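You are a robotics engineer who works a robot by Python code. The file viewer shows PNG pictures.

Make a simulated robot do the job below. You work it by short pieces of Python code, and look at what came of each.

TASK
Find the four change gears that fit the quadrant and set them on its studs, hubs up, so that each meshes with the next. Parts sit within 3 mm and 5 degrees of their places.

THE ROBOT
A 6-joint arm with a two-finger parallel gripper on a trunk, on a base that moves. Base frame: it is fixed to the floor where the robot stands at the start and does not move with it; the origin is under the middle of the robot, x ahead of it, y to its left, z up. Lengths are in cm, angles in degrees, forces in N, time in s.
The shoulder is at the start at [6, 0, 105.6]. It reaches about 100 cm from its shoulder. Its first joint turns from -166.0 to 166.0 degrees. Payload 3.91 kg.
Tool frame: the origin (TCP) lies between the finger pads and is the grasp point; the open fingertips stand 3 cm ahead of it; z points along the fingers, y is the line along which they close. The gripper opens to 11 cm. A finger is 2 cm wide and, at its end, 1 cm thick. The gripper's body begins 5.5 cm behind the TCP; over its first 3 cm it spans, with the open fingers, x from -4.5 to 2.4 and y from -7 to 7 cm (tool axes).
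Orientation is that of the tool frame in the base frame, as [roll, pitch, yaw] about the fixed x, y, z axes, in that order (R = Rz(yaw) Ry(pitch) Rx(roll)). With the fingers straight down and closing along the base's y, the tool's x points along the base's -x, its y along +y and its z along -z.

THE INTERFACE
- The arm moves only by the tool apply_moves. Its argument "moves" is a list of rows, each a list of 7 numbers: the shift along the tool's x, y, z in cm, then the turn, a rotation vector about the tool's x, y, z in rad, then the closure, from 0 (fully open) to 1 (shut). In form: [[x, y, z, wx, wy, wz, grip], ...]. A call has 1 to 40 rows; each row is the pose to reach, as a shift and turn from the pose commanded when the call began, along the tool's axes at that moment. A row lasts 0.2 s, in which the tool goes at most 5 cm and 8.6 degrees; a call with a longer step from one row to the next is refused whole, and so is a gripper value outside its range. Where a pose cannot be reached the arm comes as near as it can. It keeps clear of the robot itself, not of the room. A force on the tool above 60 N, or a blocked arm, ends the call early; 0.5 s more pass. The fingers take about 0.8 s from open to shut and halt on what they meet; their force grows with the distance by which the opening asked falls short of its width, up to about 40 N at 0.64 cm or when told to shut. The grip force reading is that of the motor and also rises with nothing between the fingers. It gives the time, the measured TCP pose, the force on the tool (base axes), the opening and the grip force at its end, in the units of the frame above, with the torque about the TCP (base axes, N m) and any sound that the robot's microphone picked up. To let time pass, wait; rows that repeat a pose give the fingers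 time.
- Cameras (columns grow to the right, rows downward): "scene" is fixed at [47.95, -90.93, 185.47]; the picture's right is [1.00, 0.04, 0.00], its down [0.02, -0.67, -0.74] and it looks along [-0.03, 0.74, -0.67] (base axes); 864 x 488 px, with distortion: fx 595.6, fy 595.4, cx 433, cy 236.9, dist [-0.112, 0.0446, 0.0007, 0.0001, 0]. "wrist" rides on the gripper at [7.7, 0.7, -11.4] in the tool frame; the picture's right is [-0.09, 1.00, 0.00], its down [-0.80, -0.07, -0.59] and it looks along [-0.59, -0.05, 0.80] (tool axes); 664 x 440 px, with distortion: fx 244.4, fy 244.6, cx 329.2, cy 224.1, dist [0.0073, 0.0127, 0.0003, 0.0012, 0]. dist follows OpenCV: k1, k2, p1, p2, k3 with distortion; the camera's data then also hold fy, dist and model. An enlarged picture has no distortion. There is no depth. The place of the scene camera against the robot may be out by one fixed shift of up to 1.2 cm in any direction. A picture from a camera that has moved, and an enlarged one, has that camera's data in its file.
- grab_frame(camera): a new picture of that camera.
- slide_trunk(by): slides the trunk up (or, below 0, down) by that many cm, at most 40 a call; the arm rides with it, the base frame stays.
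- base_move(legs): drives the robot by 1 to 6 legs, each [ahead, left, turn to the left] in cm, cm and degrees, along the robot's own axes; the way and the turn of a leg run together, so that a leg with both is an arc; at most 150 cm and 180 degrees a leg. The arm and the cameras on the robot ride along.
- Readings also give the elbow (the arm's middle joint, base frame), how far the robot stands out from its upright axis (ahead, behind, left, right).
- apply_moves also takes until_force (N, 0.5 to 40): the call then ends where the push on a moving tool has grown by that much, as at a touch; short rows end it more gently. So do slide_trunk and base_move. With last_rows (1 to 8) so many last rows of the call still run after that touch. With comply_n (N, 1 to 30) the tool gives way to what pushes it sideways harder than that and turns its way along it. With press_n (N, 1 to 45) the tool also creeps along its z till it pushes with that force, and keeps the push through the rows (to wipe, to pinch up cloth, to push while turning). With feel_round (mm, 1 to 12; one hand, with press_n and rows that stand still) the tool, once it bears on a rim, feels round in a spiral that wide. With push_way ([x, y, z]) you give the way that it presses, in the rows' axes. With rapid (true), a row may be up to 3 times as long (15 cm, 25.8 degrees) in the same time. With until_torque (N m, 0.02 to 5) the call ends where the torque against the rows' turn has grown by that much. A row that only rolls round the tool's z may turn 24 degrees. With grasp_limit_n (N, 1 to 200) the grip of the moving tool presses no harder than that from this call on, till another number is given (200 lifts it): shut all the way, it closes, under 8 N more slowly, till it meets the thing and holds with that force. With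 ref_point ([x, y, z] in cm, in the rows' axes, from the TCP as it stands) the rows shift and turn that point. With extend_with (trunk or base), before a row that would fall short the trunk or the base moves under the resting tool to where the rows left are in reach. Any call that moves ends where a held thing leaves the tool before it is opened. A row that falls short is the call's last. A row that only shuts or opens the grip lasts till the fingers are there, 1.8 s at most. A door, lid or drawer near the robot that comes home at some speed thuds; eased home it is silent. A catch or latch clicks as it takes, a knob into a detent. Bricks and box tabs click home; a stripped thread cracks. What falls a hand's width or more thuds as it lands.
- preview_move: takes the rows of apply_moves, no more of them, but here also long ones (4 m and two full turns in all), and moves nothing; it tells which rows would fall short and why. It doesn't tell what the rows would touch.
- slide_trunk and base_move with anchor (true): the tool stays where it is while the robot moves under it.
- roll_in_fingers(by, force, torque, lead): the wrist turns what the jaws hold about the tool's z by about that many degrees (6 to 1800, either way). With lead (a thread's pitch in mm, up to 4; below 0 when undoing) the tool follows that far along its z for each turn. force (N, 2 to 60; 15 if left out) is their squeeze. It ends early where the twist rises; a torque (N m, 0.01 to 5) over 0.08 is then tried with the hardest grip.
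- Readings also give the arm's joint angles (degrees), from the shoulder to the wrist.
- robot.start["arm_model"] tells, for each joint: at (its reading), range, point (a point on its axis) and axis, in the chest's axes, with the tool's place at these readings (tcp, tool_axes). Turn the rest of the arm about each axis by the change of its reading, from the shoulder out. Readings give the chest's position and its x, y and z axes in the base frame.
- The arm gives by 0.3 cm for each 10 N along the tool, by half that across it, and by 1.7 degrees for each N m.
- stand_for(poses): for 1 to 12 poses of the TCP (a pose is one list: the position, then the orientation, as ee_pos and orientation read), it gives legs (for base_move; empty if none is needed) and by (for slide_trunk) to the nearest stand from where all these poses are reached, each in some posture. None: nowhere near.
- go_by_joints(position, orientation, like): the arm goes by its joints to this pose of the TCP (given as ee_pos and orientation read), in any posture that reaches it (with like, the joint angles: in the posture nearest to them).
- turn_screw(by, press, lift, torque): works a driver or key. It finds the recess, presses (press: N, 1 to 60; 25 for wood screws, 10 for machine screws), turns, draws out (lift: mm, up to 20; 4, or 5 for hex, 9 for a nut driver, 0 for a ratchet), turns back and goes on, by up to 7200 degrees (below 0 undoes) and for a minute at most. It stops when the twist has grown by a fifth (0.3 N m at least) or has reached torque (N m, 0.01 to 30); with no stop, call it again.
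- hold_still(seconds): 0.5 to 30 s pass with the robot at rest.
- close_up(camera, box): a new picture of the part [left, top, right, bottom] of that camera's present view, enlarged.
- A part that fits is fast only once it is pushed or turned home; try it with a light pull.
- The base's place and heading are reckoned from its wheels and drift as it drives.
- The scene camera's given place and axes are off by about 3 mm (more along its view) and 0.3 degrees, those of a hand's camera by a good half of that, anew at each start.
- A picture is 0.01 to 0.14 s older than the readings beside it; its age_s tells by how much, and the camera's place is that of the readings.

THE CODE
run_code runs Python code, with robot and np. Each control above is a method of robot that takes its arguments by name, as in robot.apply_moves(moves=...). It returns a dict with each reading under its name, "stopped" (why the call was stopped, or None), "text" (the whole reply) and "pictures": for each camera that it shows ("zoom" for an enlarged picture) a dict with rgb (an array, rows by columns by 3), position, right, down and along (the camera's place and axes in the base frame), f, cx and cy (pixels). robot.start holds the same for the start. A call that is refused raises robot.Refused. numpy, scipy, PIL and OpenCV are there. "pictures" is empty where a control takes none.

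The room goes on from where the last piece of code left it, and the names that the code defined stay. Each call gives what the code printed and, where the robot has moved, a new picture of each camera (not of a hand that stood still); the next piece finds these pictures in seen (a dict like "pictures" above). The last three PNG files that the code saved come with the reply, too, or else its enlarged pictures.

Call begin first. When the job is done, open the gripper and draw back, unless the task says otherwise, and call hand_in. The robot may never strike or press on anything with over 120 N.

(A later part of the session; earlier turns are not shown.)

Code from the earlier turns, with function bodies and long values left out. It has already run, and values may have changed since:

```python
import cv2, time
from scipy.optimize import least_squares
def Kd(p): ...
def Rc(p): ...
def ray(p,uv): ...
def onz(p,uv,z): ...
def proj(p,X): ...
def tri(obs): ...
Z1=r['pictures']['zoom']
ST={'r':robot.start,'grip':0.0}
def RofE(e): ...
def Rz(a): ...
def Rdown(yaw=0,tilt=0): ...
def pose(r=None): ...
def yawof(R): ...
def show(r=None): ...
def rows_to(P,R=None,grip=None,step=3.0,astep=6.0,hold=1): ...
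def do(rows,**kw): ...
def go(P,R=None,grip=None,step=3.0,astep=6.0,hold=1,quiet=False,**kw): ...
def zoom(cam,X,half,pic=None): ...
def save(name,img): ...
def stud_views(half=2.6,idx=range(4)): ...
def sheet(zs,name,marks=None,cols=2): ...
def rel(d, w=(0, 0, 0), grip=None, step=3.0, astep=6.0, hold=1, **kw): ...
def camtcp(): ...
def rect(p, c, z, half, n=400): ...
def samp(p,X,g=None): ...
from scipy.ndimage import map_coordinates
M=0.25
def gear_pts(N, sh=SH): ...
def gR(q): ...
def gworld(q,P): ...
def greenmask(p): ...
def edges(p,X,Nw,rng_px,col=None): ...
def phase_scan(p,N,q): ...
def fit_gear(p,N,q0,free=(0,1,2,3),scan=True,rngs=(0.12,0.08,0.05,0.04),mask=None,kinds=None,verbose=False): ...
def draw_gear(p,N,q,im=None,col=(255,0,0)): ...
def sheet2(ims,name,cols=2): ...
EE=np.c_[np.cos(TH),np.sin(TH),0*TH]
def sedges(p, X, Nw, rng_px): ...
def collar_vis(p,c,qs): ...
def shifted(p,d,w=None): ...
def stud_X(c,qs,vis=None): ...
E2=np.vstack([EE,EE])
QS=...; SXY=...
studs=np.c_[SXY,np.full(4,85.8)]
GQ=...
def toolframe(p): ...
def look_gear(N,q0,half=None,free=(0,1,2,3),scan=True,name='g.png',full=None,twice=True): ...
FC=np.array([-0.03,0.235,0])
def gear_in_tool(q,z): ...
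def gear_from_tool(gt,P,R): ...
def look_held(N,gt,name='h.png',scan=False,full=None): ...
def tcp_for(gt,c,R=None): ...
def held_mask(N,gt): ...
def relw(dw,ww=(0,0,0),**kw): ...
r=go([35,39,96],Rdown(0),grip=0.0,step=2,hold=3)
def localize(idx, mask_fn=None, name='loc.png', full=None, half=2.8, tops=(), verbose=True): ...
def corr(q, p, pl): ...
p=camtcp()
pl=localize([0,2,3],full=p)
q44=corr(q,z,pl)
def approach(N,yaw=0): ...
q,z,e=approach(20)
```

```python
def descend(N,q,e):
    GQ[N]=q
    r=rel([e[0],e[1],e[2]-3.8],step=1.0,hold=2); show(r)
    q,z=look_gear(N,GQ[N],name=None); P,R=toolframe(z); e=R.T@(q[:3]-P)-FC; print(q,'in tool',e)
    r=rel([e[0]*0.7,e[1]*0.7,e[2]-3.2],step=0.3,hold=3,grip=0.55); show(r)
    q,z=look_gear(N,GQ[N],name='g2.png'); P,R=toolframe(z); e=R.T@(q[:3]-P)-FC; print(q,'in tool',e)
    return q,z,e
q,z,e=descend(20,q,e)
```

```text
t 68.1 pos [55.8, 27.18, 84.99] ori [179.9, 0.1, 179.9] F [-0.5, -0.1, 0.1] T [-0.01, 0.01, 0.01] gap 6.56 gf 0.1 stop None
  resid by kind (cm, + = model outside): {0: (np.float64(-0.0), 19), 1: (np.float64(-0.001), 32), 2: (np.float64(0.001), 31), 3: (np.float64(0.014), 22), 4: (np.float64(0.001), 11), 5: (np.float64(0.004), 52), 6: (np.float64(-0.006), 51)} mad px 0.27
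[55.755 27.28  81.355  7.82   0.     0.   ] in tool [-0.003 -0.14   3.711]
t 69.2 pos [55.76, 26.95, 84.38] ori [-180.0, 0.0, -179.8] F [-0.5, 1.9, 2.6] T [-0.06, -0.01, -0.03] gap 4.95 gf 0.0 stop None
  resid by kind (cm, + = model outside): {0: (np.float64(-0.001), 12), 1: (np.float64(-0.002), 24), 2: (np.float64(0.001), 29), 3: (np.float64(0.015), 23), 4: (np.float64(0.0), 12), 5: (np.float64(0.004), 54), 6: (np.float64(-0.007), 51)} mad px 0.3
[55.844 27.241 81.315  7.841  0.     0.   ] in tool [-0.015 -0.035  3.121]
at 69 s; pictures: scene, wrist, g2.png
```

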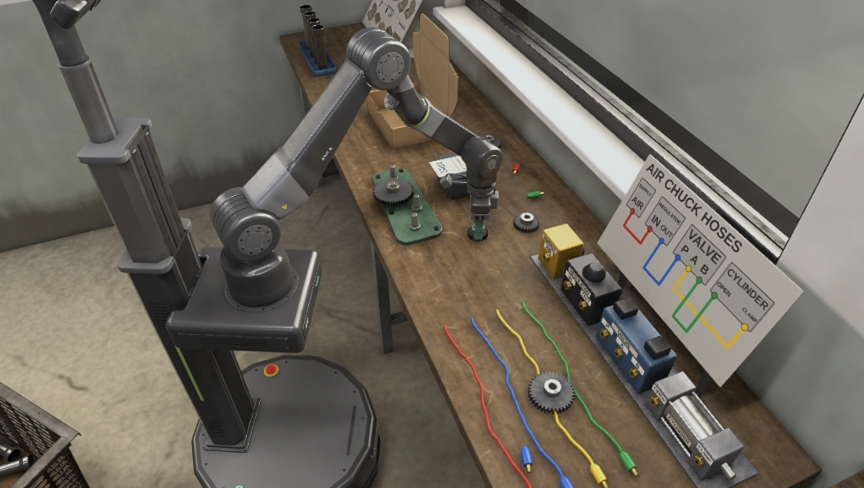

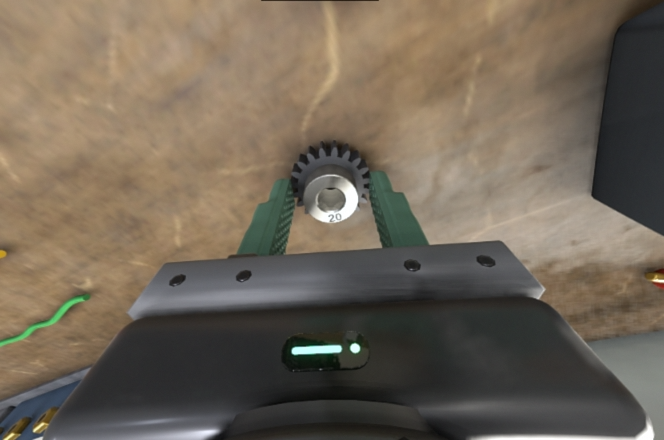

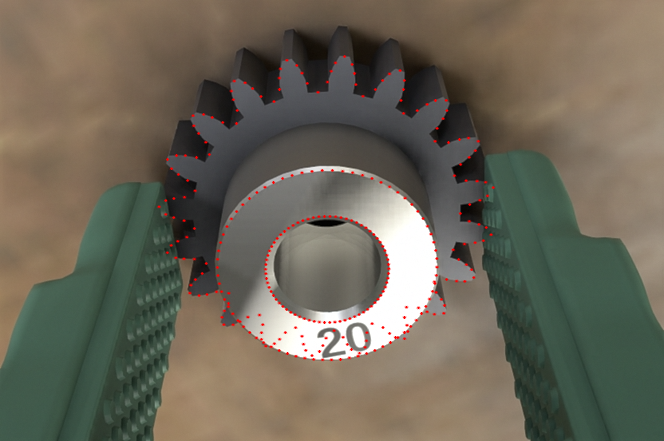

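```python
r=rel([0,0,-0.15],hold=3); show(r); print(r.get('mean force'))
r=do([[0,0,0,0,0,0,1.0]]*3); show(r)
gt=gear_in_tool(q,z)
r=rel([0,0,-3],step=0.6,hold=3); show(r); print(r.get('mean force'))
q,z,gt=look_held(20,gt,scan=True)
def mesh_phase(N1,q1,N2,c2):
    a=np.degrees(np.arctan2(c2[1]-q1[1],c2[0]-q1[0]))
    f1=(q1[3]-a)*N1/360
    return (a+180+(0.5-f1)*360/N2)%(360/N2)
def wrapp(x,N): p=360/N; return (x+p/2)%p-p/2
ph=mesh_phase(44,q44,20,SXY[0]); print('want',ph,'turn',wrapp(ph-q[3],20))
```

```text
t 70.1 pos [55.74, 26.82, 84.39] ori [-180.0, 0.0, -179.8] F [-0.1, 0.4, 0.3] T [0.0, 0.04, -0.03] gap 4.97 gf 0.0 stop None
[-0.12, -0.26, 0.13]
t 71.5 pos [55.74, 26.93, 84.48] ori [179.9, 0.1, -179.8] F [-0.2, 0.0, 0.6] T [-0.02, 0.01, -0.01] gap 3.33 gf 40.2 stop None
t 73.2 pos [55.67, 26.86, 87.36] ori [179.8, 0.1, -179.8] F [-0.2, 0.0, -2.8] T [0.05, 0.0, 0.03] gap 3.33 gf 39.3 stop None
[0.39, -0.03, -2.77]
  resid by kind (cm, + = model outside): {0: (np.float64(-0.001), 8), 1: (np.float64(-0.001), 17), 2: (np.float64(0.0), 16), 3: (np.float64(0.015), 10), 4: (np.float64(0.003), 7), 5: (np.float64(0.003), 55), 6: (np.float64(-0.007), 64)} mad px 0.29
held 20 q [55.785 27.199 84.348  8.042  0.652 -0.004] in tool [-0.082 -0.012  3.161] axis in tool [ 0.006 -0.573]
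want 0.33730829617991276 turn -7.704714801213289
at 73 s; pictures: scene, wrist, h.png
```

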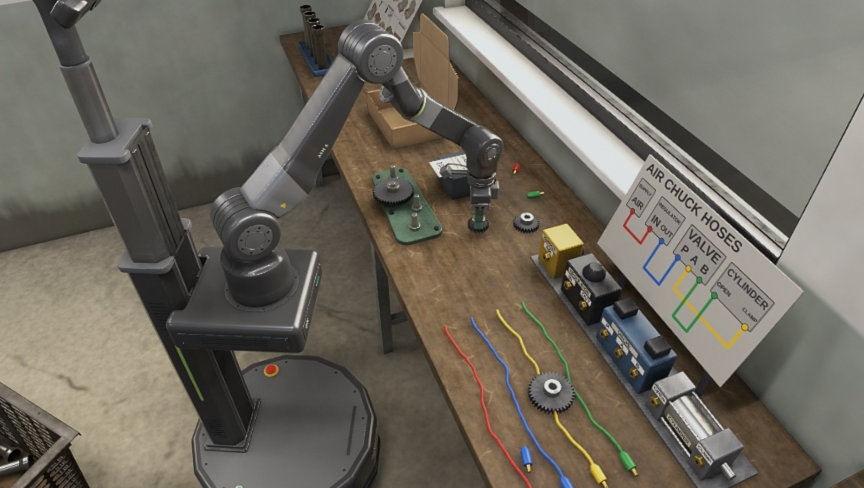

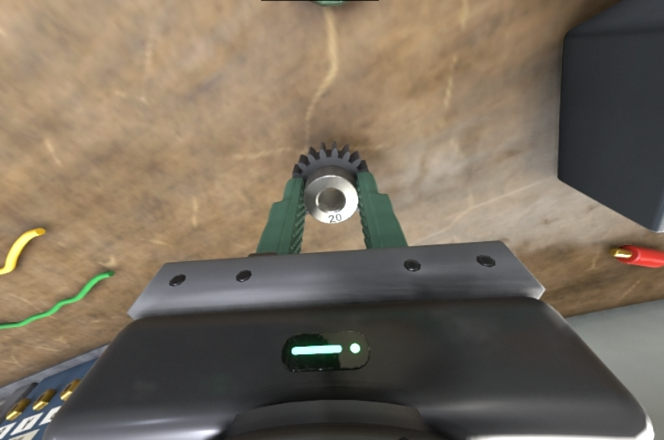

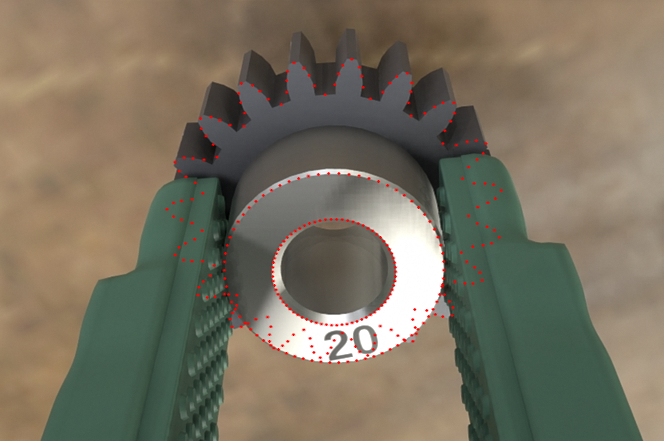

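```python
def look_held(N,gt,name='h.png',scan=False,full=None,fixtilt=True):
    p=full or camtcp(); P,R=toolframe(p); q0=gear_from_tool(gt,P,R)
    if fixtilt:
        ax=R@np.array([np.radians(0.15),np.radians(0.2),-1]); q0[4:6]=np.degrees(np.cross([0,0,1.],ax)[:2])
    q,z=look_gear(N,q0,free=range(4 if fixtilt else 6),scan=scan,name=name,full=p)
    gt=gear_in_tool(q,z)
    print('held',N,'q',q,'in tool',gt[0]-FC,'axis in tool',np.degrees(gt[1][:2,2]))
    return q,z,gt
q,z,gt=look_held(20,gt,name=None)
yaw=yawof(toolframe(z)[1])+wrapp(ph-q[3],20); print(yaw)
go([55.7,27,96],Rdown(0),step=2,quiet=True)
T=tcp_for(gt,np.r_[SXY[0],88.8],Rdown(yaw)); print(T)
go([T[0],T[1],96],Rdown(yaw),step=2,quiet=True)
go(T,Rdown(yaw),step=1,hold=3)
def anchor_on(N,qref,p,name='a.png',mask_fn=None):
    # camera correction from a seated gear whose place is known; also its present phase
    z=zoom('wrist',qref[:3],M*(N/2+1)*1.3+0.3,p)
    mk=cv2.dilate(greenfinger(z).astype(np.uint8),np.ones((7,7),np.uint8))>0
    q=np.array(qref,float); q[4:6]=0
    sedges(z,q[:3]+EE,EE,2)
    P_,N_,K_=gear_pts(N); X=gworld(q,P_); hid=mask_fn(z,X) if mask_fn else np.zeros(len(X),bool)
    for u in proj(z,X[hid]):
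        if np.all(np.abs(u)<5000): 
            m8=mk.view(np.uint8); cv2.circle(m8,(int(u[0]),int(u[1])),6,1,-1)
    g=cv2.GaussianBlur(z['rgb'].astype(np.float32),(0,0),1.5); best=[]
    sel=~hid
    for dx in np.arange(-.35,.36,.07):
        for dy in np.arange(-.35,.36,.07):
            a=proj(z,gworld(q,P_[sel]+0.05*N_[sel])+[dx,dy,0]);b=proj(z,gworld(q,P_[sel]-0.05*N_[sel])+[dx,dy,0])
            dd=np.stack([map_coordinates(g[...,c],[a[:,1],a[:,0]],order=1,mode='nearest')-map_coordinates(g[...,c],[b[:,1],b[:,0]],order=1,mode='nearest') for c in range(3)],-1)
            best.append((np.sqrt(np.linalg.norm(dd,axis=1)).mean(),dx,dy))
    b=max(best); q[:2]+=b[1:]
    q=fit_gear(z,N,q,scan=False,mask=mk); q=fit_gear(z,N,q,scan=False,mask=mk,verbose=True)
    if name: save(name,draw_gear(z,N,q))
    pl=shifted(p,qref[:3]-q[:3]); print('anchor',N,q,'d',qref[:3]-q[:3])
    return pl,np.r_[qref[:3],q[3],0,0]
def greenfinger(p):
    # fingers and the gripper's body, by geometry in the tool frame
    H,W=p['rgb'].shape[:2]; P,R=toolframe(p); m=np.zeros((H,W),np.uint8); g=ST['r']['finger_gap']/2
    for s in(-1,1):
        for z0,z1,t in[(1.0,3.1,1.15),(-5.5,1.2,1.8)]:
            C=np.array([[x,FC[1]+s*y,zz] for x in(-1.15,1.15) for y in(g-.1,g+t) for zz in(z0,z1)])
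            cv2.fillConvexPoly(m,cv2.convexHull(np.clip(proj(p,P+C@R.T),-9000,9000).astype(np.int32)),1)
    C=np.array([[x,y,-5.4] for x in(-3,1.6) for y in(-7,7)])
    cv2.fillConvexPoly(m,cv2.convexHull(np.clip(proj(p,P+C@R.T),-9000,9000).astype(np.int32)),1)
    return m>0
q44[:2]=SXY[1]+[-0.02,-0.03]
p=camtcp()
q,z,gt=look_held(20,gt,full=p)
pl,q44=anchor_on(44,q44,p,mask_fn=held_mask(20,gt))
qg=gear_from_tool(gt,*toolframe(pl)); print(qg,'err',qg[:2]-SXY[0],'phase err',wrapp(qg[3]-mesh_phase(44,q44,20,SXY[0]),20))
pl2=localize([0,2],held_mask(20,gt),full=p,tops=[1])
qg2=gear_from_tool(gt,*toolframe(pl2)); print(qg2,'err',qg2[:2]-SXY[0])
```

```text
resid by kind (cm, + = model outside): {0: (np.float64(-0.004), 7), 1: (np.float64(-0.002), 15), 2: (np.float64(0.001), 16), 3: (np.float64(0.017), 10), 4: (np.float64(-0.0), 7), 5: (np.float64(0.007), 48), 6: (np.float64(-0.005), 59)} mad px 0.32
held 20 q [55.793 27.179 84.343  7.557 -0.12  -0.151] in tool [-0.09  -0.032  3.167] axis in tool [0.15 0.2 ]
-6.955265715439281
[31.513 49.028 91.967]
t 80.4 pos [31.39, 49.13, 92.01] ori [179.9, 0.1, 172.7] F [0.7, 1.1, -2.8] T [0.0, -0.03, 0.0] gap 3.33 gf 39.9 stop None
  resid by kind (cm, + = model outside): {0: (np.float64(-0.005), 10), 1: (np.float64(-0.003), 14), 2: (np.float64(0.004), 14), 3: (np.float64(0.013), 12), 4: (np.float64(-0.006), 6), 5: (np.float64(0.007), 57), 6: (np.float64(-0.004), 53)} mad px 0.43
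held 20 q [31.533 49.223 88.846  0.079 -0.175 -0.166] in tool [-0.09  -0.032  3.158] axis in tool [0.15 0.2 ]
  resid by kind (cm, + = model outside): {0: (np.float64(0.004), 23), 1: (np.float64(-0.002), 50), 2: (np.float64(-0.003), 48), 3: (np.float64(-0.008), 50), 4: (np.float64(0.0), 28), 5: (np.float64(0.004), 53), 6: (np.float64(0.001), 62)} mad px 0.13
anchor 44 [32.429 41.108 83.703  3.378  0.     0.   ] d [-0.021  0.048 -0.021]
[31.512 49.271 88.825  0.079 -0.175 -0.166] err [-0.145  0.056] phase err -0.5305246866730648
loc d [-0.147  0.197  0.068] w [-0.056 -0.103 -0.029] n {0: 1, 1: 35} mad 0.005538341951877109
[31.412 49.402 88.929  0.05  -0.231 -0.269] err [-0.245  0.186]
at 80 s; pictures: scene, wrist, h.png, a.png, loc.png
```

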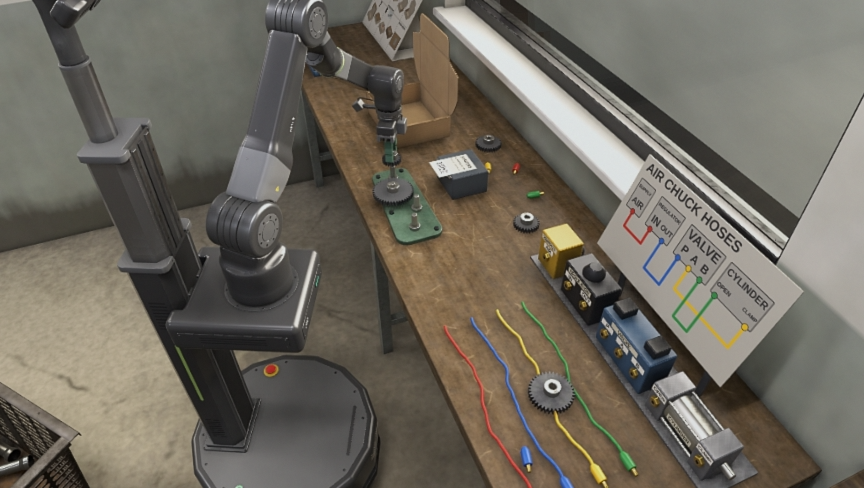

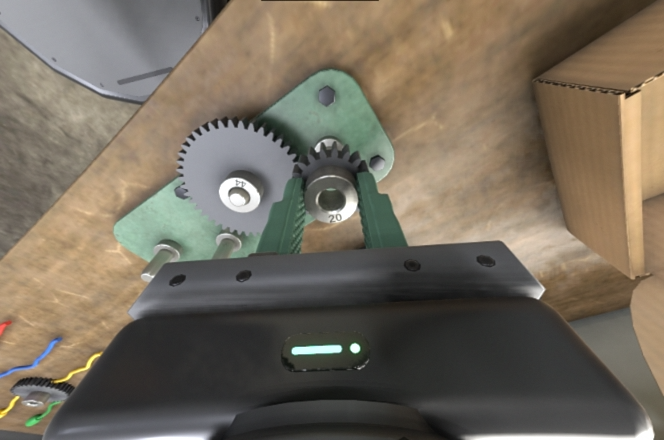

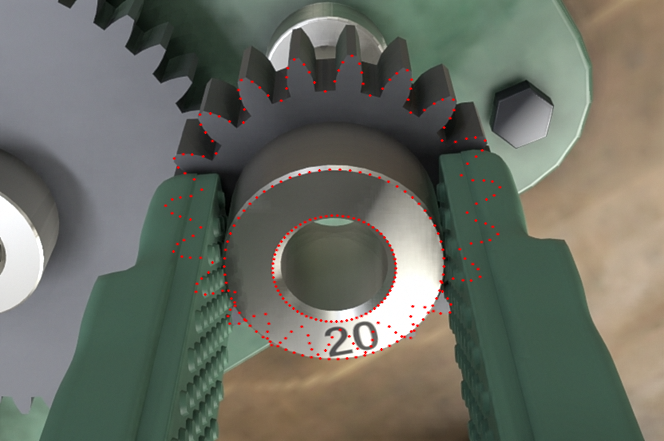

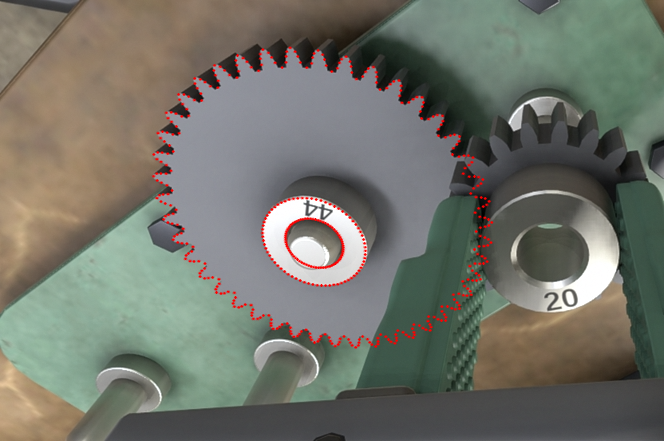

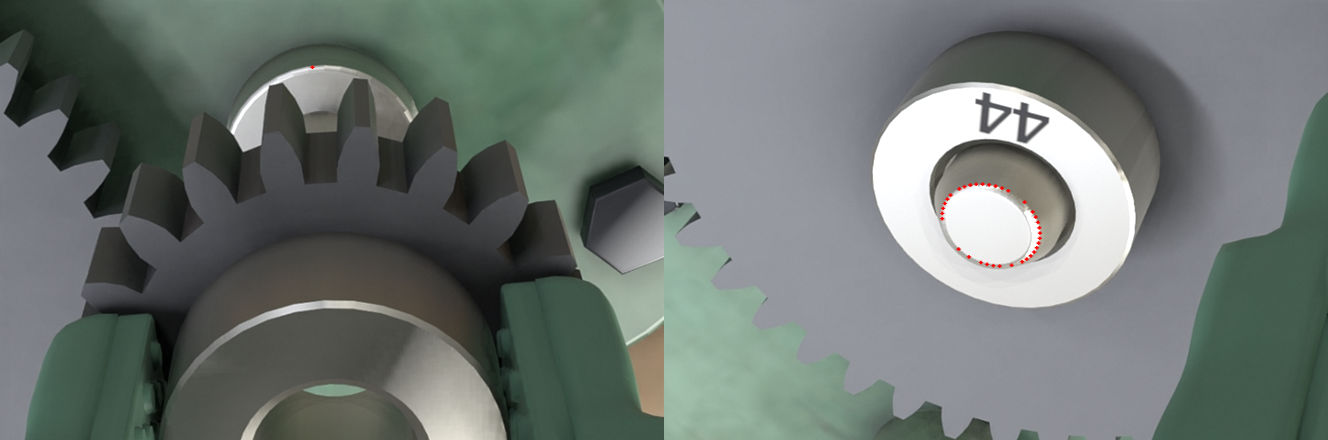

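```python
def check(N,i,gt,Nn,qn,name='a.png'):
    p=camtcp()
    q,z,gt=look_held(N,gt,full=p)
    pl,qn=anchor_on(Nn,qn,p,mask_fn=held_mask(N,gt),name=name)
    qg=gear_from_tool(gt,*toolframe(pl)); pe=wrapp(qg[3]-mesh_phase(Nn,qn,N,SXY[i]),N)
    print('=>',qg,'err',qg[:2]-SXY[i],'phase err',pe)
    return gt,qn,qg,pe
r=relw([0.15,-0.07,-1.1],(0,0,0.3),step=0.3,hold=3); show(r)
gt,q44,qg,pe=check(20,0,gt,44,q44)
```

```text
t 81.9 pos [31.41, 49.02, 91.0] ori [180.0, -0.1, 173.2] F [-0.3, -0.2, -3.7] T [0.02, -0.02, 0.02] gap 3.33 gf 39.7 stop None
  resid by kind (cm, + = model outside): {0: (np.float64(-0.004), 7), 1: (np.float64(-0.002), 15), 2: (np.float64(0.0), 14), 3: (np.float64(0.01), 7), 4: (np.float64(-0.005), 7), 5: (np.float64(0.006), 56), 6: (np.float64(-0.003), 51)} mad px 0.37
held 20 q [31.729 49.268 87.826  0.603 -0.242 -0.043] in tool [-0.093 -0.03   3.164] axis in tool [0.15 0.2 ]
  resid by kind (cm, + = model outside): {0: (np.float64(0.003), 24), 1: (np.float64(-0.003), 49), 2: (np.float64(-0.003), 50), 3: (np.float64(-0.008), 47), 4: (np.float64(-0.0), 27), 5: (np.float64(0.006), 46), 6: (np.float64(0.0), 55)} mad px 0.14
anchor 44 [32.417 41.172 83.783  3.408  0.     0.   ] d [-0.009 -0.016 -0.101]
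=> [31.72  49.251 87.725  0.603 -0.242 -0.043] err [0.063 0.036] phase err 0.059840268631104365
at 82 s; pictures: scene, wrist, h.png, a.png
```

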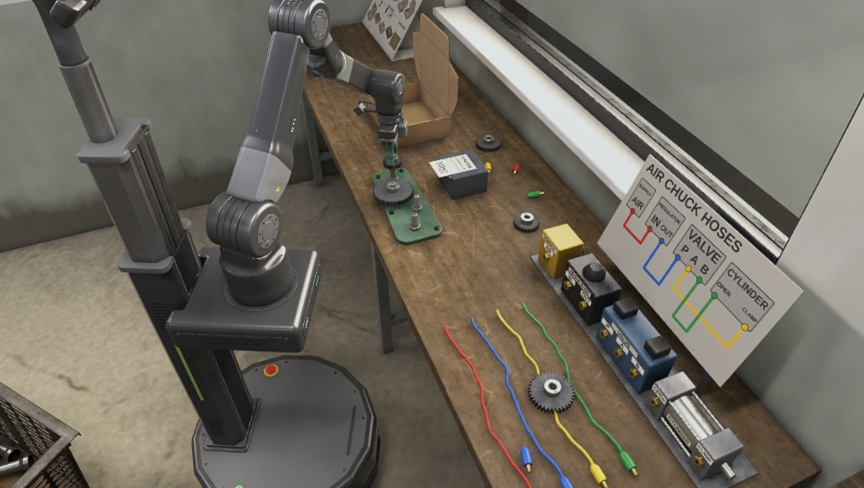

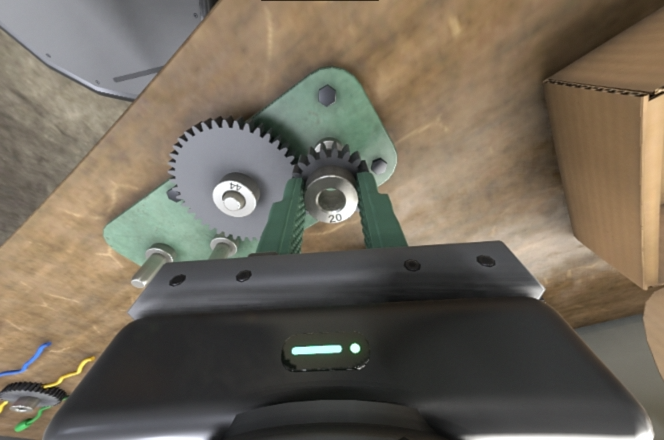

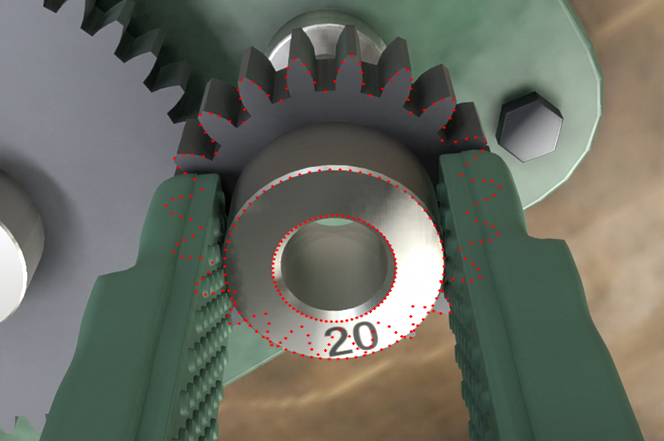

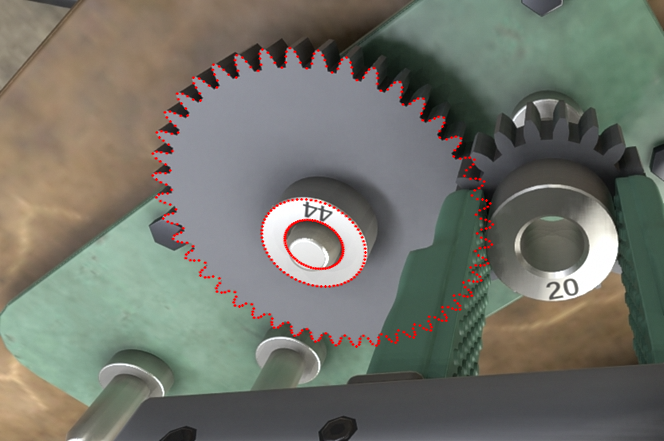

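```python
r=relw([-0.06,-0.05,-0.2],step=0.3,hold=1); show(r)
r=relw([0,0,-1.9],step=0.15,hold=3,until_force=10,comply_n=3); show(r); print(r.get('mean force'))
gt,q44,qg,pe=check(20,0,gt,44,q44)
```

```text
t 82.4 pos [31.56, 48.89, 90.76] ori [180.0, -0.1, 173.2] F [0.0, 0.7, -2.7] T [-0.01, 0.0, 0.02] gap 3.33 gf 39.6 stop None
t 85.8 pos [31.5, 48.88, 88.92] ori [180.0, 0.0, 173.2] F [0.4, 0.5, -2.0] T [0.05, -0.07, -0.01] gap 3.33 gf 40.4 stop None
[0.96, 0.71, -2.41]
  resid by kind (cm, + = model outside): {0: (np.float64(-0.003), 8), 1: (np.float64(-0.002), 16), 2: (np.float64(0.003), 15), 3: (np.float64(0.018), 7), 4: (np.float64(-0.007), 7), 5: (np.float64(0.007), 55), 6: (np.float64(-0.004), 47)} mad px 0.4
held 20 q [31.589 49.213 85.604  0.689 -0.019 -0.129] in tool [-0.09  -0.03   3.161] axis in tool [0.15 0.2 ]
  resid by kind (cm, + = model outside): {0: (np.float64(0.004), 23), 1: (np.float64(-0.002), 48), 2: (np.float64(-0.003), 52), 3: (np.float64(-0.007), 46), 4: (np.float64(0.001), 23), 5: (np.float64(0.002), 48), 6: (np.float64(0.002), 55)} mad px 0.12
anchor 44 [32.371 41.232 83.668  3.439  0.     0.   ] d [ 0.037 -0.076  0.014]
=> [31.626 49.136 85.618  0.689 -0.019 -0.129] err [-0.031 -0.079] phase err 0.21327369547902109
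at 86 s; pictures: scene, wrist, h.png, a.png
```

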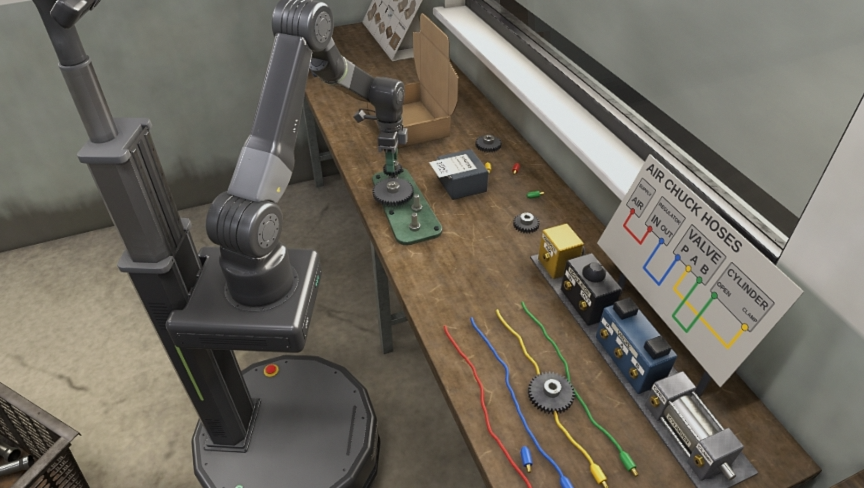

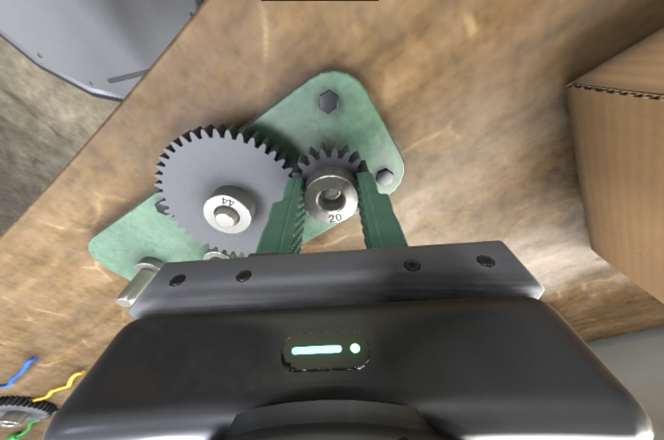

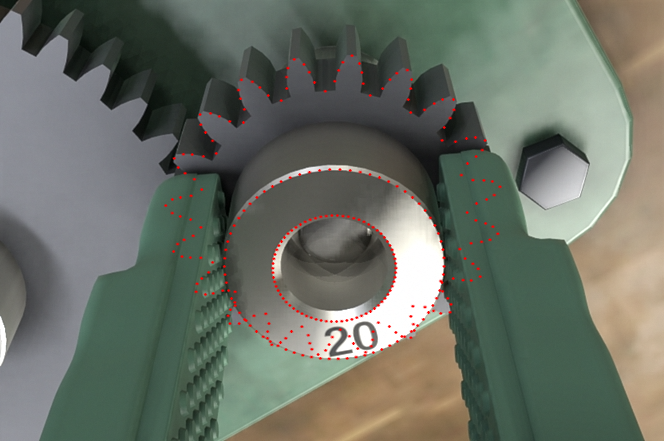

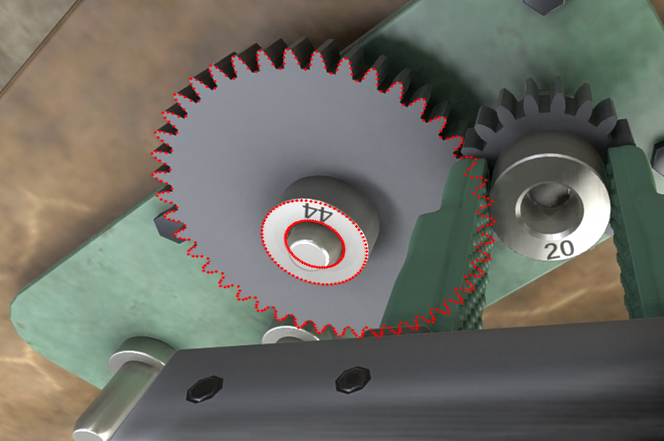

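```python
r=relw([0.02,0.02,-2.4],step=0.12,hold=0,until_force=8,comply_n=3); show(r)
gt,q44,qg,pe=check(20,0,gt,44,q44)
```

```text
t 90.4 pos [31.55, 48.97, 86.75] ori [-179.9, -0.2, 173.2] F [-0.4, 1.0, 0.1] T [-0.01, 0.02, -0.02] gap 3.33 gf 40.4 stop stopped in row 21: the force on the tool changed by as much as was asked; the commanded pose now lies on the row's line, as far along as the tool got
  resid by kind (cm, + = model outside): {0: (np.float64(-0.006), 7), 1: (np.float64(-0.003), 18), 2: (np.float64(0.0), 13), 3: (np.float64(0.016), 10), 4: (np.float64(-0.001), 7), 5: (np.float64(0.007), 48), 6: (np.float64(-0.003), 48)} mad px 0.38
held 20 q [31.692 49.047 83.68   0.524 -0.426  0.09 ] in tool [-0.095 -0.029  3.177] axis in tool [0.15 0.2 ]
  resid by kind (cm, + = model outside): {0: (np.float64(0.002), 19), 1: (np.float64(-0.004), 42), 2: (np.float64(-0.004), 38), 3: (np.float64(-0.011), 44), 4: (np.float64(0.001), 20), 5: (np.float64(0.007), 48), 6: (np.float64(0.001), 51)} mad px 0.16
anchor 44 [32.405 41.076 83.752  3.283  0.     0.   ] d [ 0.003  0.079 -0.07 ]
=> [31.694 49.126 83.61   0.524 -0.426  0.09 ] err [ 0.038 -0.089] phase err -0.2937637324736162
at 90 s; pictures: scene, wrist, h.png, a.png
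```

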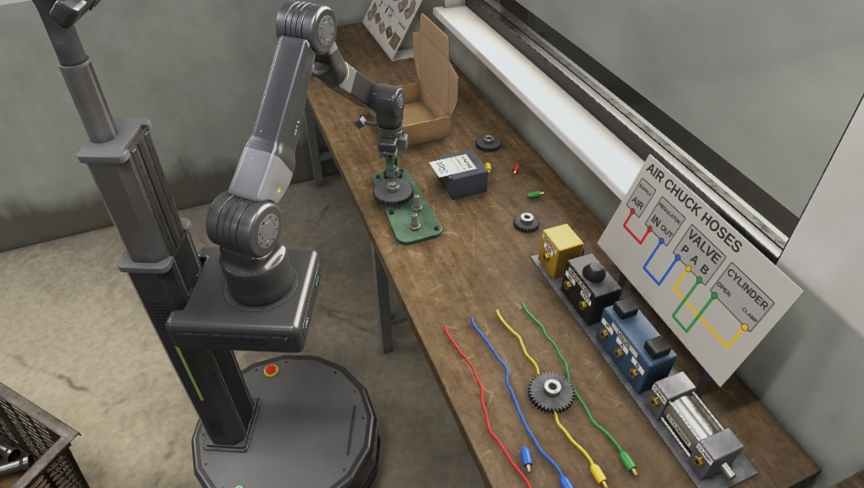

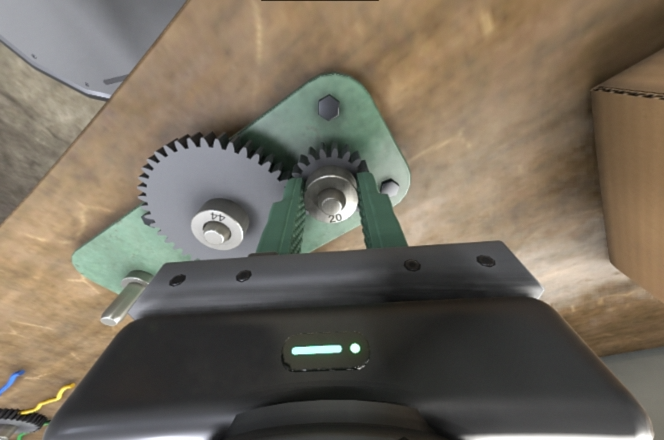

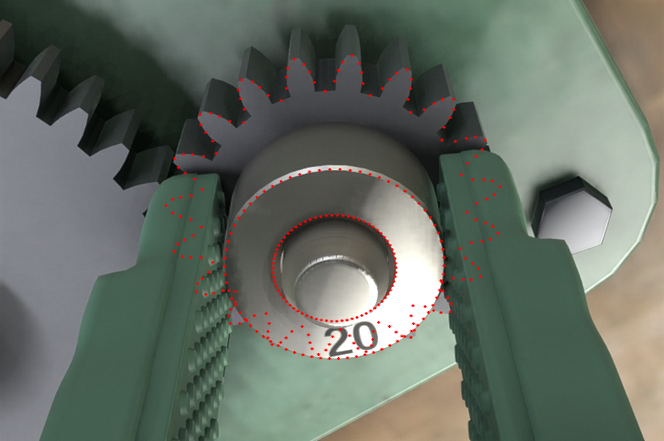

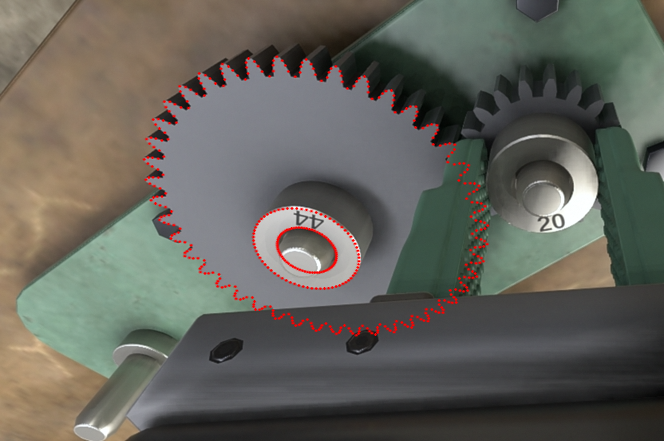

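```python
r=do([[0,0,0,0,0,0,0.58]]*3); show(r)
r=relw([0,0,4],step=1.0,hold=0); show(r)
r=go([34,43,96],Rdown(0),grip=0.0,step=2,hold=3)
p=camtcp(); pl=localize([2,3],full=p,tops=[0,1],name=None)
q,z=look_gear(44,np.r_[SXY[1],83.65,3.3,0,0],full=p,name=None); q44n=corr(q,z,pl); print(q44n,q44n[:2]-SXY[1])
q,z=look_gear(20,np.r_[SXY[0],83.65,0.5,0,0],full=p,name=None); q20=corr(q,z,pl); print(q20,q20[:2]-SXY[0])
zz=zoom('wrist',np.r_[SXY[0]*.65+SXY[1]*.35,83.6],4,p); save('m.png',zz['rgb'])
q,z,e=approach(26)
```

```text
t 92.0 pos [31.6, 48.95, 86.78] ori [-179.7, 0.0, 173.2] F [-0.2, 0.2, -1.2] T [0.01, 0.03, -0.01] gap 4.64 gf 0.0 stop None
t 93.2 pos [31.58, 48.89, 90.71] ori [-179.7, 0.0, 173.2] F [-0.3, -0.9, -0.2] T [0.01, 0.01, 0.0] gap 4.64 gf 0.1 stop None
t 94.9 pos [33.8, 43.01, 96.24] ori [179.7, -0.2, 179.8] F [-0.3, 0.4, -0.4] T [0.02, 0.0, 0.01] gap 11.01 gf 0.1 stop None
loc d [-0.148 -0.065 -0.12 ] w [-0.086 -0.165  0.035] n {2: 63, 3: 53, 0: 34, 1: 38} mad 0.00427300795620684
  resid by kind (cm, + = model outside): {0: (np.float64(0.002), 39), 1: (np.float64(-0.001), 74), 2: (np.float64(-0.002), 79), 3: (np.float64(-0.005), 67), 4: (np.float64(0.002), 37), 5: (np.float64(0.001), 47), 6: (np.float64(-0.001), 56)} mad px 0.11
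[32.389 41.165 83.668  3.342 -0.086 -0.165] [-0.039 -0.021]
  resid by kind (cm, + = model outside): {0: (np.float64(-0.001), 15), 1: (np.float64(-0.001), 35), 2: (np.float64(0.002), 34), 3: (np.float64(0.016), 28), 4: (np.float64(0.002), 13), 5: (np.float64(0.002), 41), 6: (np.float64(-0.007), 60)} mad px 0.26
[31.644 49.165 83.626  0.828 -0.086 -0.165] [-0.012 -0.05 ]
t 99.3 pos [68.61, 31.54, 88.6] ori [-180.0, 0.1, 179.9] F [0.0, -0.1, -0.4] T [-0.02, 0.03, -0.01] gap 6.62 gf 0.1 stop None
  resid by kind (cm, + = model outside): {0: (np.float64(0.001), 24), 1: (np.float64(-0.0), 44), 2: (np.float64(0.0), 47), 3: (np.float64(0.008), 38), 4: (np.float64(0.002), 26), 5: (np.float64(0.002), 43), 6: (np.float64(-0.007), 61)} mad px 0.16
[68.95  31.678 81.361  6.076  0.     0.   ] in tool [-0.435 -0.112  7.315] [68.479 31.544 88.675]
at 99 s; pictures: scene, wrist, m.png, g2.png
```

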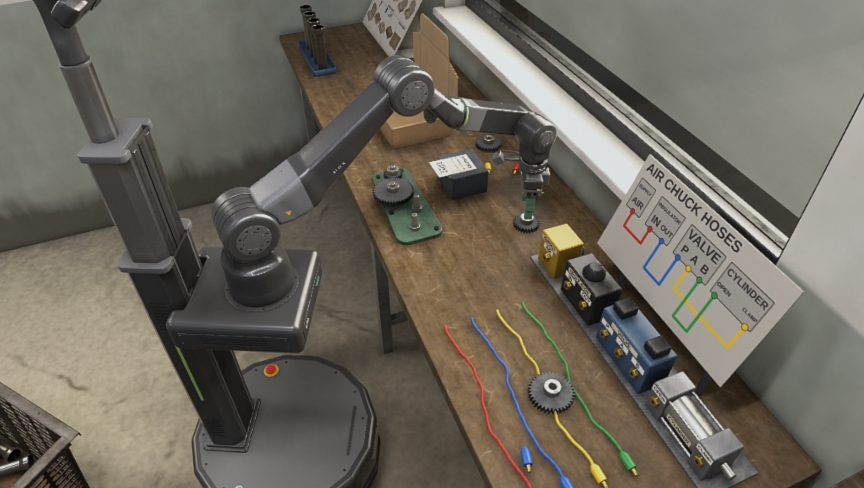

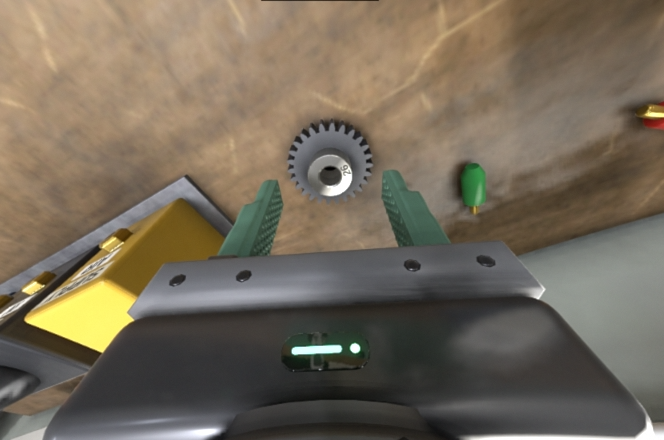

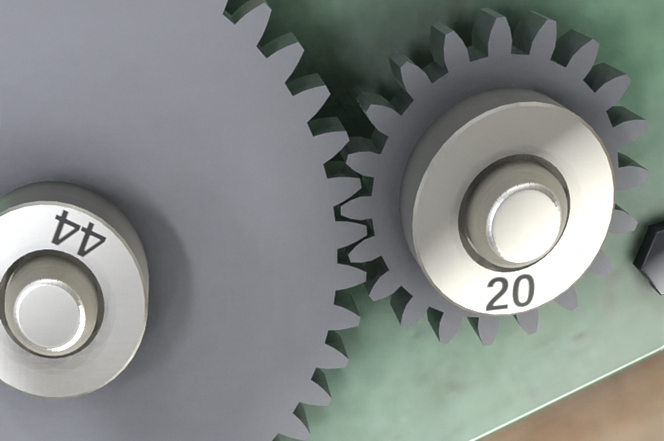

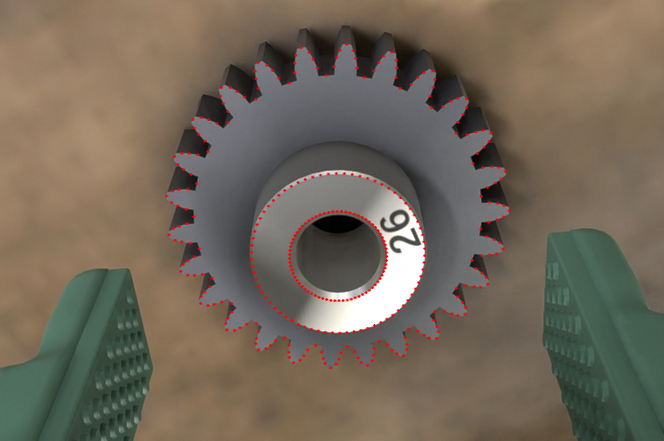

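```python
for zz_ in (87,90): print([onz(Z1,uv,zz_) for uv in [(682,383),(765,361)]])
print(tri([(Z1,(737,459)),(seen['wrist'],(25,317))]))
q44=np.r_[SXY[1]+[-0.02,-0.02],83.66,q44n[3],0,0]
def descend(N,q,e):
    GQ[N]=q
    r=rel([e[0],e[1],e[2]-3.9],step=1.0,hold=2); show(r)
    q,z=look_gear(N,GQ[N],name=None); P,R=toolframe(z); e=R.T@(q[:3]-P)-FC; print(q,'in tool',e)
    r=rel([e[0]*0.7,e[1]*0.7,e[2]-3.27],step=0.3,hold=3,grip=0.55); show(r)
    q,z=look_gear(N,GQ[N],name='g2.png'); P,R=toolframe(z); e=R.T@(q[:3]-P)-FC; print(q,'in tool',e)
    return q,z,e
assert max(onz(Z1,uv,87)[1] for uv in [(682,383),(765,361)])<22
q,z,e=descend(26,q,e)
```

```text
[array([71.584, 21.346, 87.   ]), array([77.935, 24.014, 87.   ])]
[array([70.864, 17.926, 90.   ]), array([77.021, 20.512, 90.   ])]
(array([73.971, 10.506, 89.895]), [np.float64(0.16133273351339936), np.float64(0.16133273351341298)])
Traceback (most recent call last):
  File "code34", line 12, in <module>
    assert max(onz(Z1,uv,87)[1] for uv in [(682,383),(765,361)])<22
           ^^^^^^^^^^^^^^^^^^^^^^^^^^^^^^^^^^^^^^^^^^^^^^^^^^^^^^^^
AssertionError
at 99 s; pictures: none, as the robot has not moved
```

```python
q,z,e=descend(26,q,e)
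```

```text
t 100.7 pos [69.09, 31.26, 85.28] ori [-180.0, 0.2, 179.9] F [-0.4, 0.2, 0.1] T [-0.02, 0.01, 0.04] gap 6.62 gf 0.1 stop None
  resid by kind (cm, + = model outside): {0: (np.float64(0.0), 20), 1: (np.float64(-0.001), 44), 2: (np.float64(0.0), 42), 3: (np.float64(0.009), 41), 4: (np.float64(-0.0), 22), 5: (np.float64(0.002), 48), 6: (np.float64(-0.003), 60)} mad px 0.14
[68.915 31.611 81.295  6.004  0.     0.   ] in tool [0.187 0.109 3.931]
t 102.0 pos [68.79, 31.42, 84.43] ori [-180.0, 0.1, 179.9] F [0.5, -0.4, 0.8] T [0.01, 0.01, -0.01] gap 4.93 gf 0.0 stop None
  resid by kind (cm, + = model outside): {0: (np.float64(-0.0), 15), 1: (np.float64(-0.001), 32), 2: (np.float64(-0.001), 37), 3: (np.float64(0.008), 29), 4: (np.float64(0.0), 17), 5: (np.float64(0.001), 52), 6: (np.float64(-0.002), 57)} mad px 0.14
[68.978 31.715 81.305  6.168  0.     0.   ] in tool [-0.126 -0.006  3.214]
at 102 s; pictures: scene, wrist, g2.png
```

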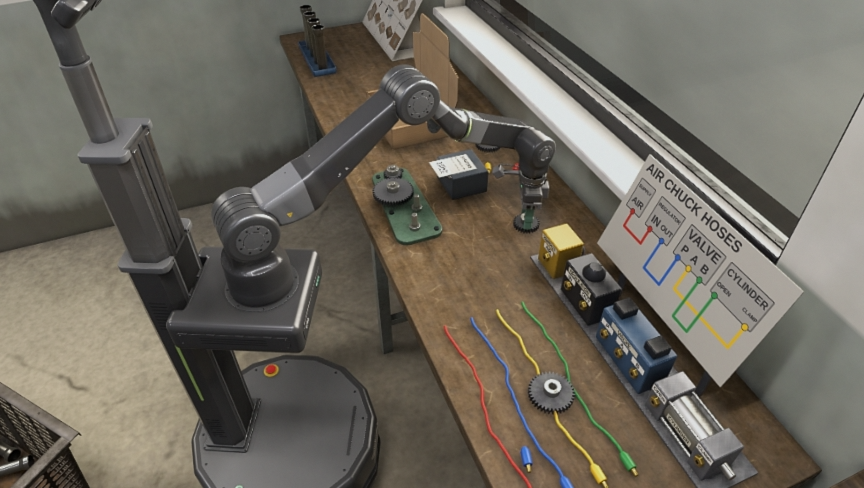

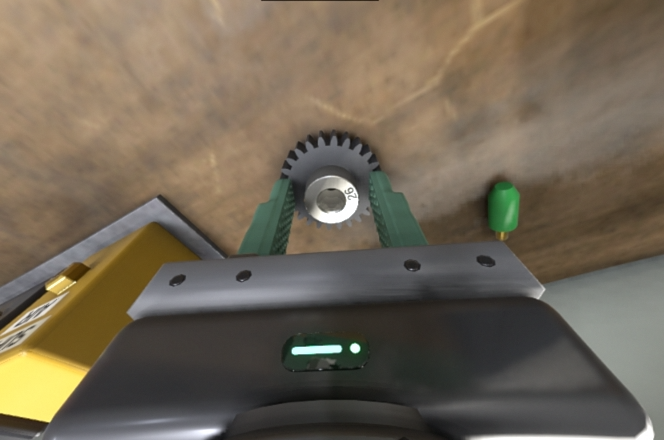

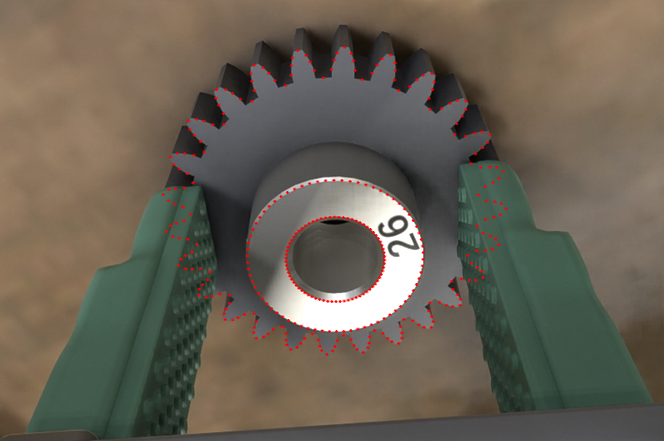

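```python
r=rel([-0.05,0,0],hold=1)
r=do([[0,0,0,0,0,0,1.0]]*3); show(r)
gt=gear_in_tool(q,z)
r=rel([0,0,-3],step=0.6,hold=3); show(r); print(r.get('mean force'))
q,z,gt=look_held(26,gt,scan=True,name=None)
assert 3.2<r['finger_gap']<3.5 and abs(gt[0][2]-3.2)<0.2
ph=mesh_phase(44,q44,26,SXY[2]); yaw=yawof(toolframe(z)[1])+wrapp(ph-q[3],26); print('want',ph,'yaw',yaw)
go([68.8,31.4,96],Rdown(0),step=2,quiet=True)
T=tcp_for(gt,np.r_[SXY[2],88.8],Rdown(yaw)); print(T)
go([T[0],T[1],96],Rdown(yaw),step=2,quiet=True)
go(T,Rdown(yaw),step=1,hold=3)
gt,q44,qg,pe=check(26,2,gt,44,q44)
```

```text
t 103.7 pos [68.94, 31.39, 84.41] ori [-179.9, 0.0, 179.9] F [0.2, -0.3, 0.3] T [-0.01, -0.03, 0.02] gap 3.3 gf 39.8 stop None
t 105.4 pos [69.0, 31.38, 87.43] ori [-180.0, 0.0, 179.9] F [-0.8, 0.5, -3.7] T [0.0, 0.0, -0.01] gap 3.3 gf 39.7 stop None
[0.15, 0.29, -4.19]
  resid by kind (cm, + = model outside): {0: (np.float64(-0.002), 19), 1: (np.float64(-0.002), 29), 2: (np.float64(-0.001), 33), 3: (np.float64(0.008), 28), 4: (np.float64(0.001), 12), 5: (np.float64(0.005), 59), 6: (np.float64(-0.001), 53)} mad px 0.2
held 26 q [68.956 31.639 84.185  5.822 -0.187 -0.095] in tool [-0.039 -0.027  3.208] axis in tool [0.15 0.2 ]
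want 8.849820433637014 yaw 3.081387277075801
[39.291 35.467 92.008]
t 112.1 pos [39.53, 35.47, 91.78] ori [-179.8, 0.0, -176.8] F [1.2, -0.3, -3.7] T [-0.01, -0.03, 0.0] gap 3.3 gf 39.7 stop None
  resid by kind (cm, + = model outside): {0: (np.float64(-0.002), 16), 1: (np.float64(-0.003), 31), 2: (np.float64(-0.002), 31), 3: (np.float64(0.007), 31), 4: (np.float64(-0.001), 15), 5: (np.float64(0.008), 54), 6: (np.float64(-0.003), 55)} mad px 0.21
held 26 q [39.507 35.729 88.584  8.89  -0.301 -0.058] in tool [-0.042 -0.026  3.213] axis in tool [0.15 0.2 ]
Traceback (most recent call last):
  File "code36", line 13, in <module>
    gt,q44,qg,pe=check(26,2,gt,44,q44)
                 ~~~~~^^^^^^^^^^^^^^^^
  File "code30", line 5, in check
    pl,qn=anchor_on(Nn,qn,p,mask_fn=held_mask(N,gt),name=name)
          ~~~~~~~~~^^^^^^^^^^^^^^^^^^^^^^^^^^^^^^^^^^^^^^^^^^^
  File "code29", line 23, in anchor_on
    for u in proj(z,X[hid]):
             ~~~~^^^^^^^^^^
  File "code2", line 27, in proj
    u=cv2.projectPoints(Y,np.zeros(3),np.zeros(3),K,d)[0].reshape(-1,2)
      ^^^^^^^^^^^^^^^^^^^^^^^^^^^^^^^^^^^^^^^^^^^^^^^^^^^^^^^^^^^
AttributeError: 'NoneType' object has no attribute 'reshape'
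at 112 s; pictures: scene, wrist, h.png
```

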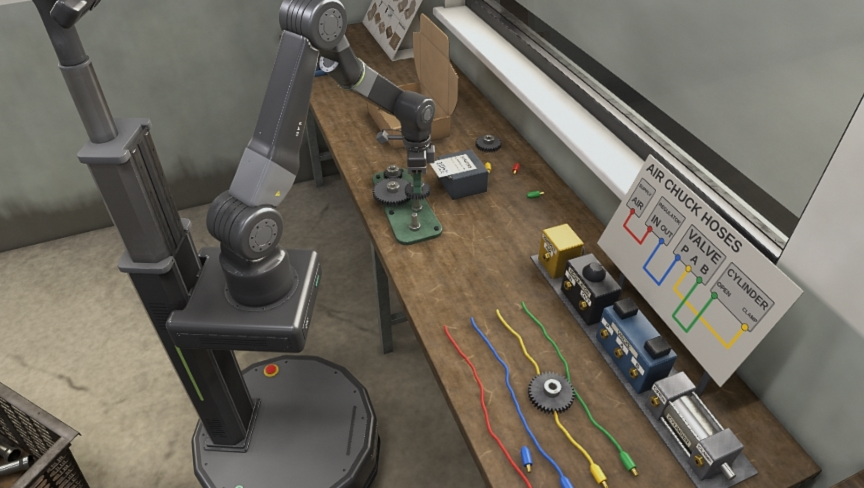

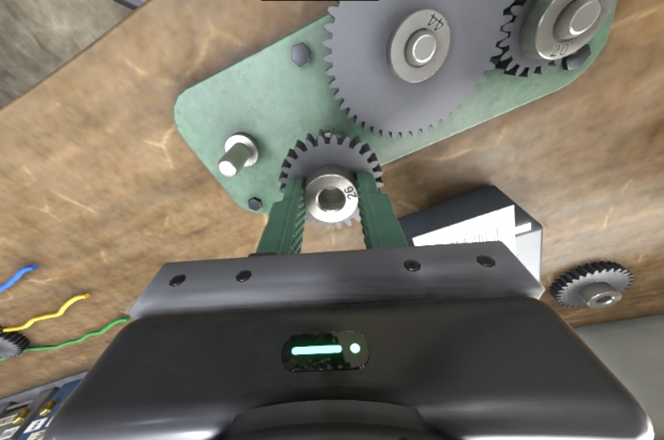

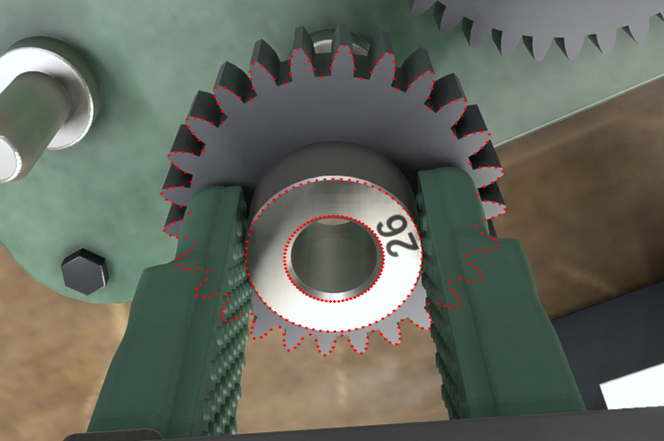

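```python
_proj=proj
def proj(p,X):
    X=np.array(X,float)
    if X.size==0: return np.zeros((0,2))
    return _proj(p,X)
gt,q44,qg,pe=check(26,2,gt,44,q44)
pl2=localize([3],held_mask(26,gt),tops=[1])
qg2=gear_from_tool(gt,*toolframe(pl2)); print(qg2,'err',qg2[:2]-SXY[2])
```

```text
resid by kind (cm, + = model outside): {0: (np.float64(-0.003), 17), 1: (np.float64(-0.003), 32), 2: (np.float64(-0.001), 33), 3: (np.float64(0.008), 30), 4: (np.float64(0.001), 14), 5: (np.float64(0.007), 52), 6: (np.float64(-0.002), 48)} mad px 0.19
held 26 q [39.503 35.73  88.589  8.899 -0.301 -0.058] in tool [-0.039 -0.026  3.207] axis in tool [0.15 0.2 ]
  resid by kind (cm, + = model outside): {0: (np.float64(0.004), 19), 1: (np.float64(0.002), 50), 2: (np.float64(0.001), 47), 3: (np.float64(-0.004), 39), 4: (np.float64(0.002), 22), 5: (np.float64(-0.015), 40), 6: (np.float64(-0.002), 47)} mad px 0.18
anchor 44 [32.245 41.19  83.767  3.336  0.     0.   ] d [ 0.163 -0.024 -0.107]
=> [39.666 35.705 88.482  8.899 -0.301 -0.058] err [0.318 0.027] phase err 0.0398716417089755
loc d [ 0.145 -0.07  -0.095] w [-0.049 -0.087  0.014] n {3: 64, 1: 36} mad 0.004475399000157345
[39.671 35.649 88.506  8.912 -0.349 -0.145] err [ 0.322 -0.03 ]
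at 112 s; pictures: h.png, a.png, loc.png
```

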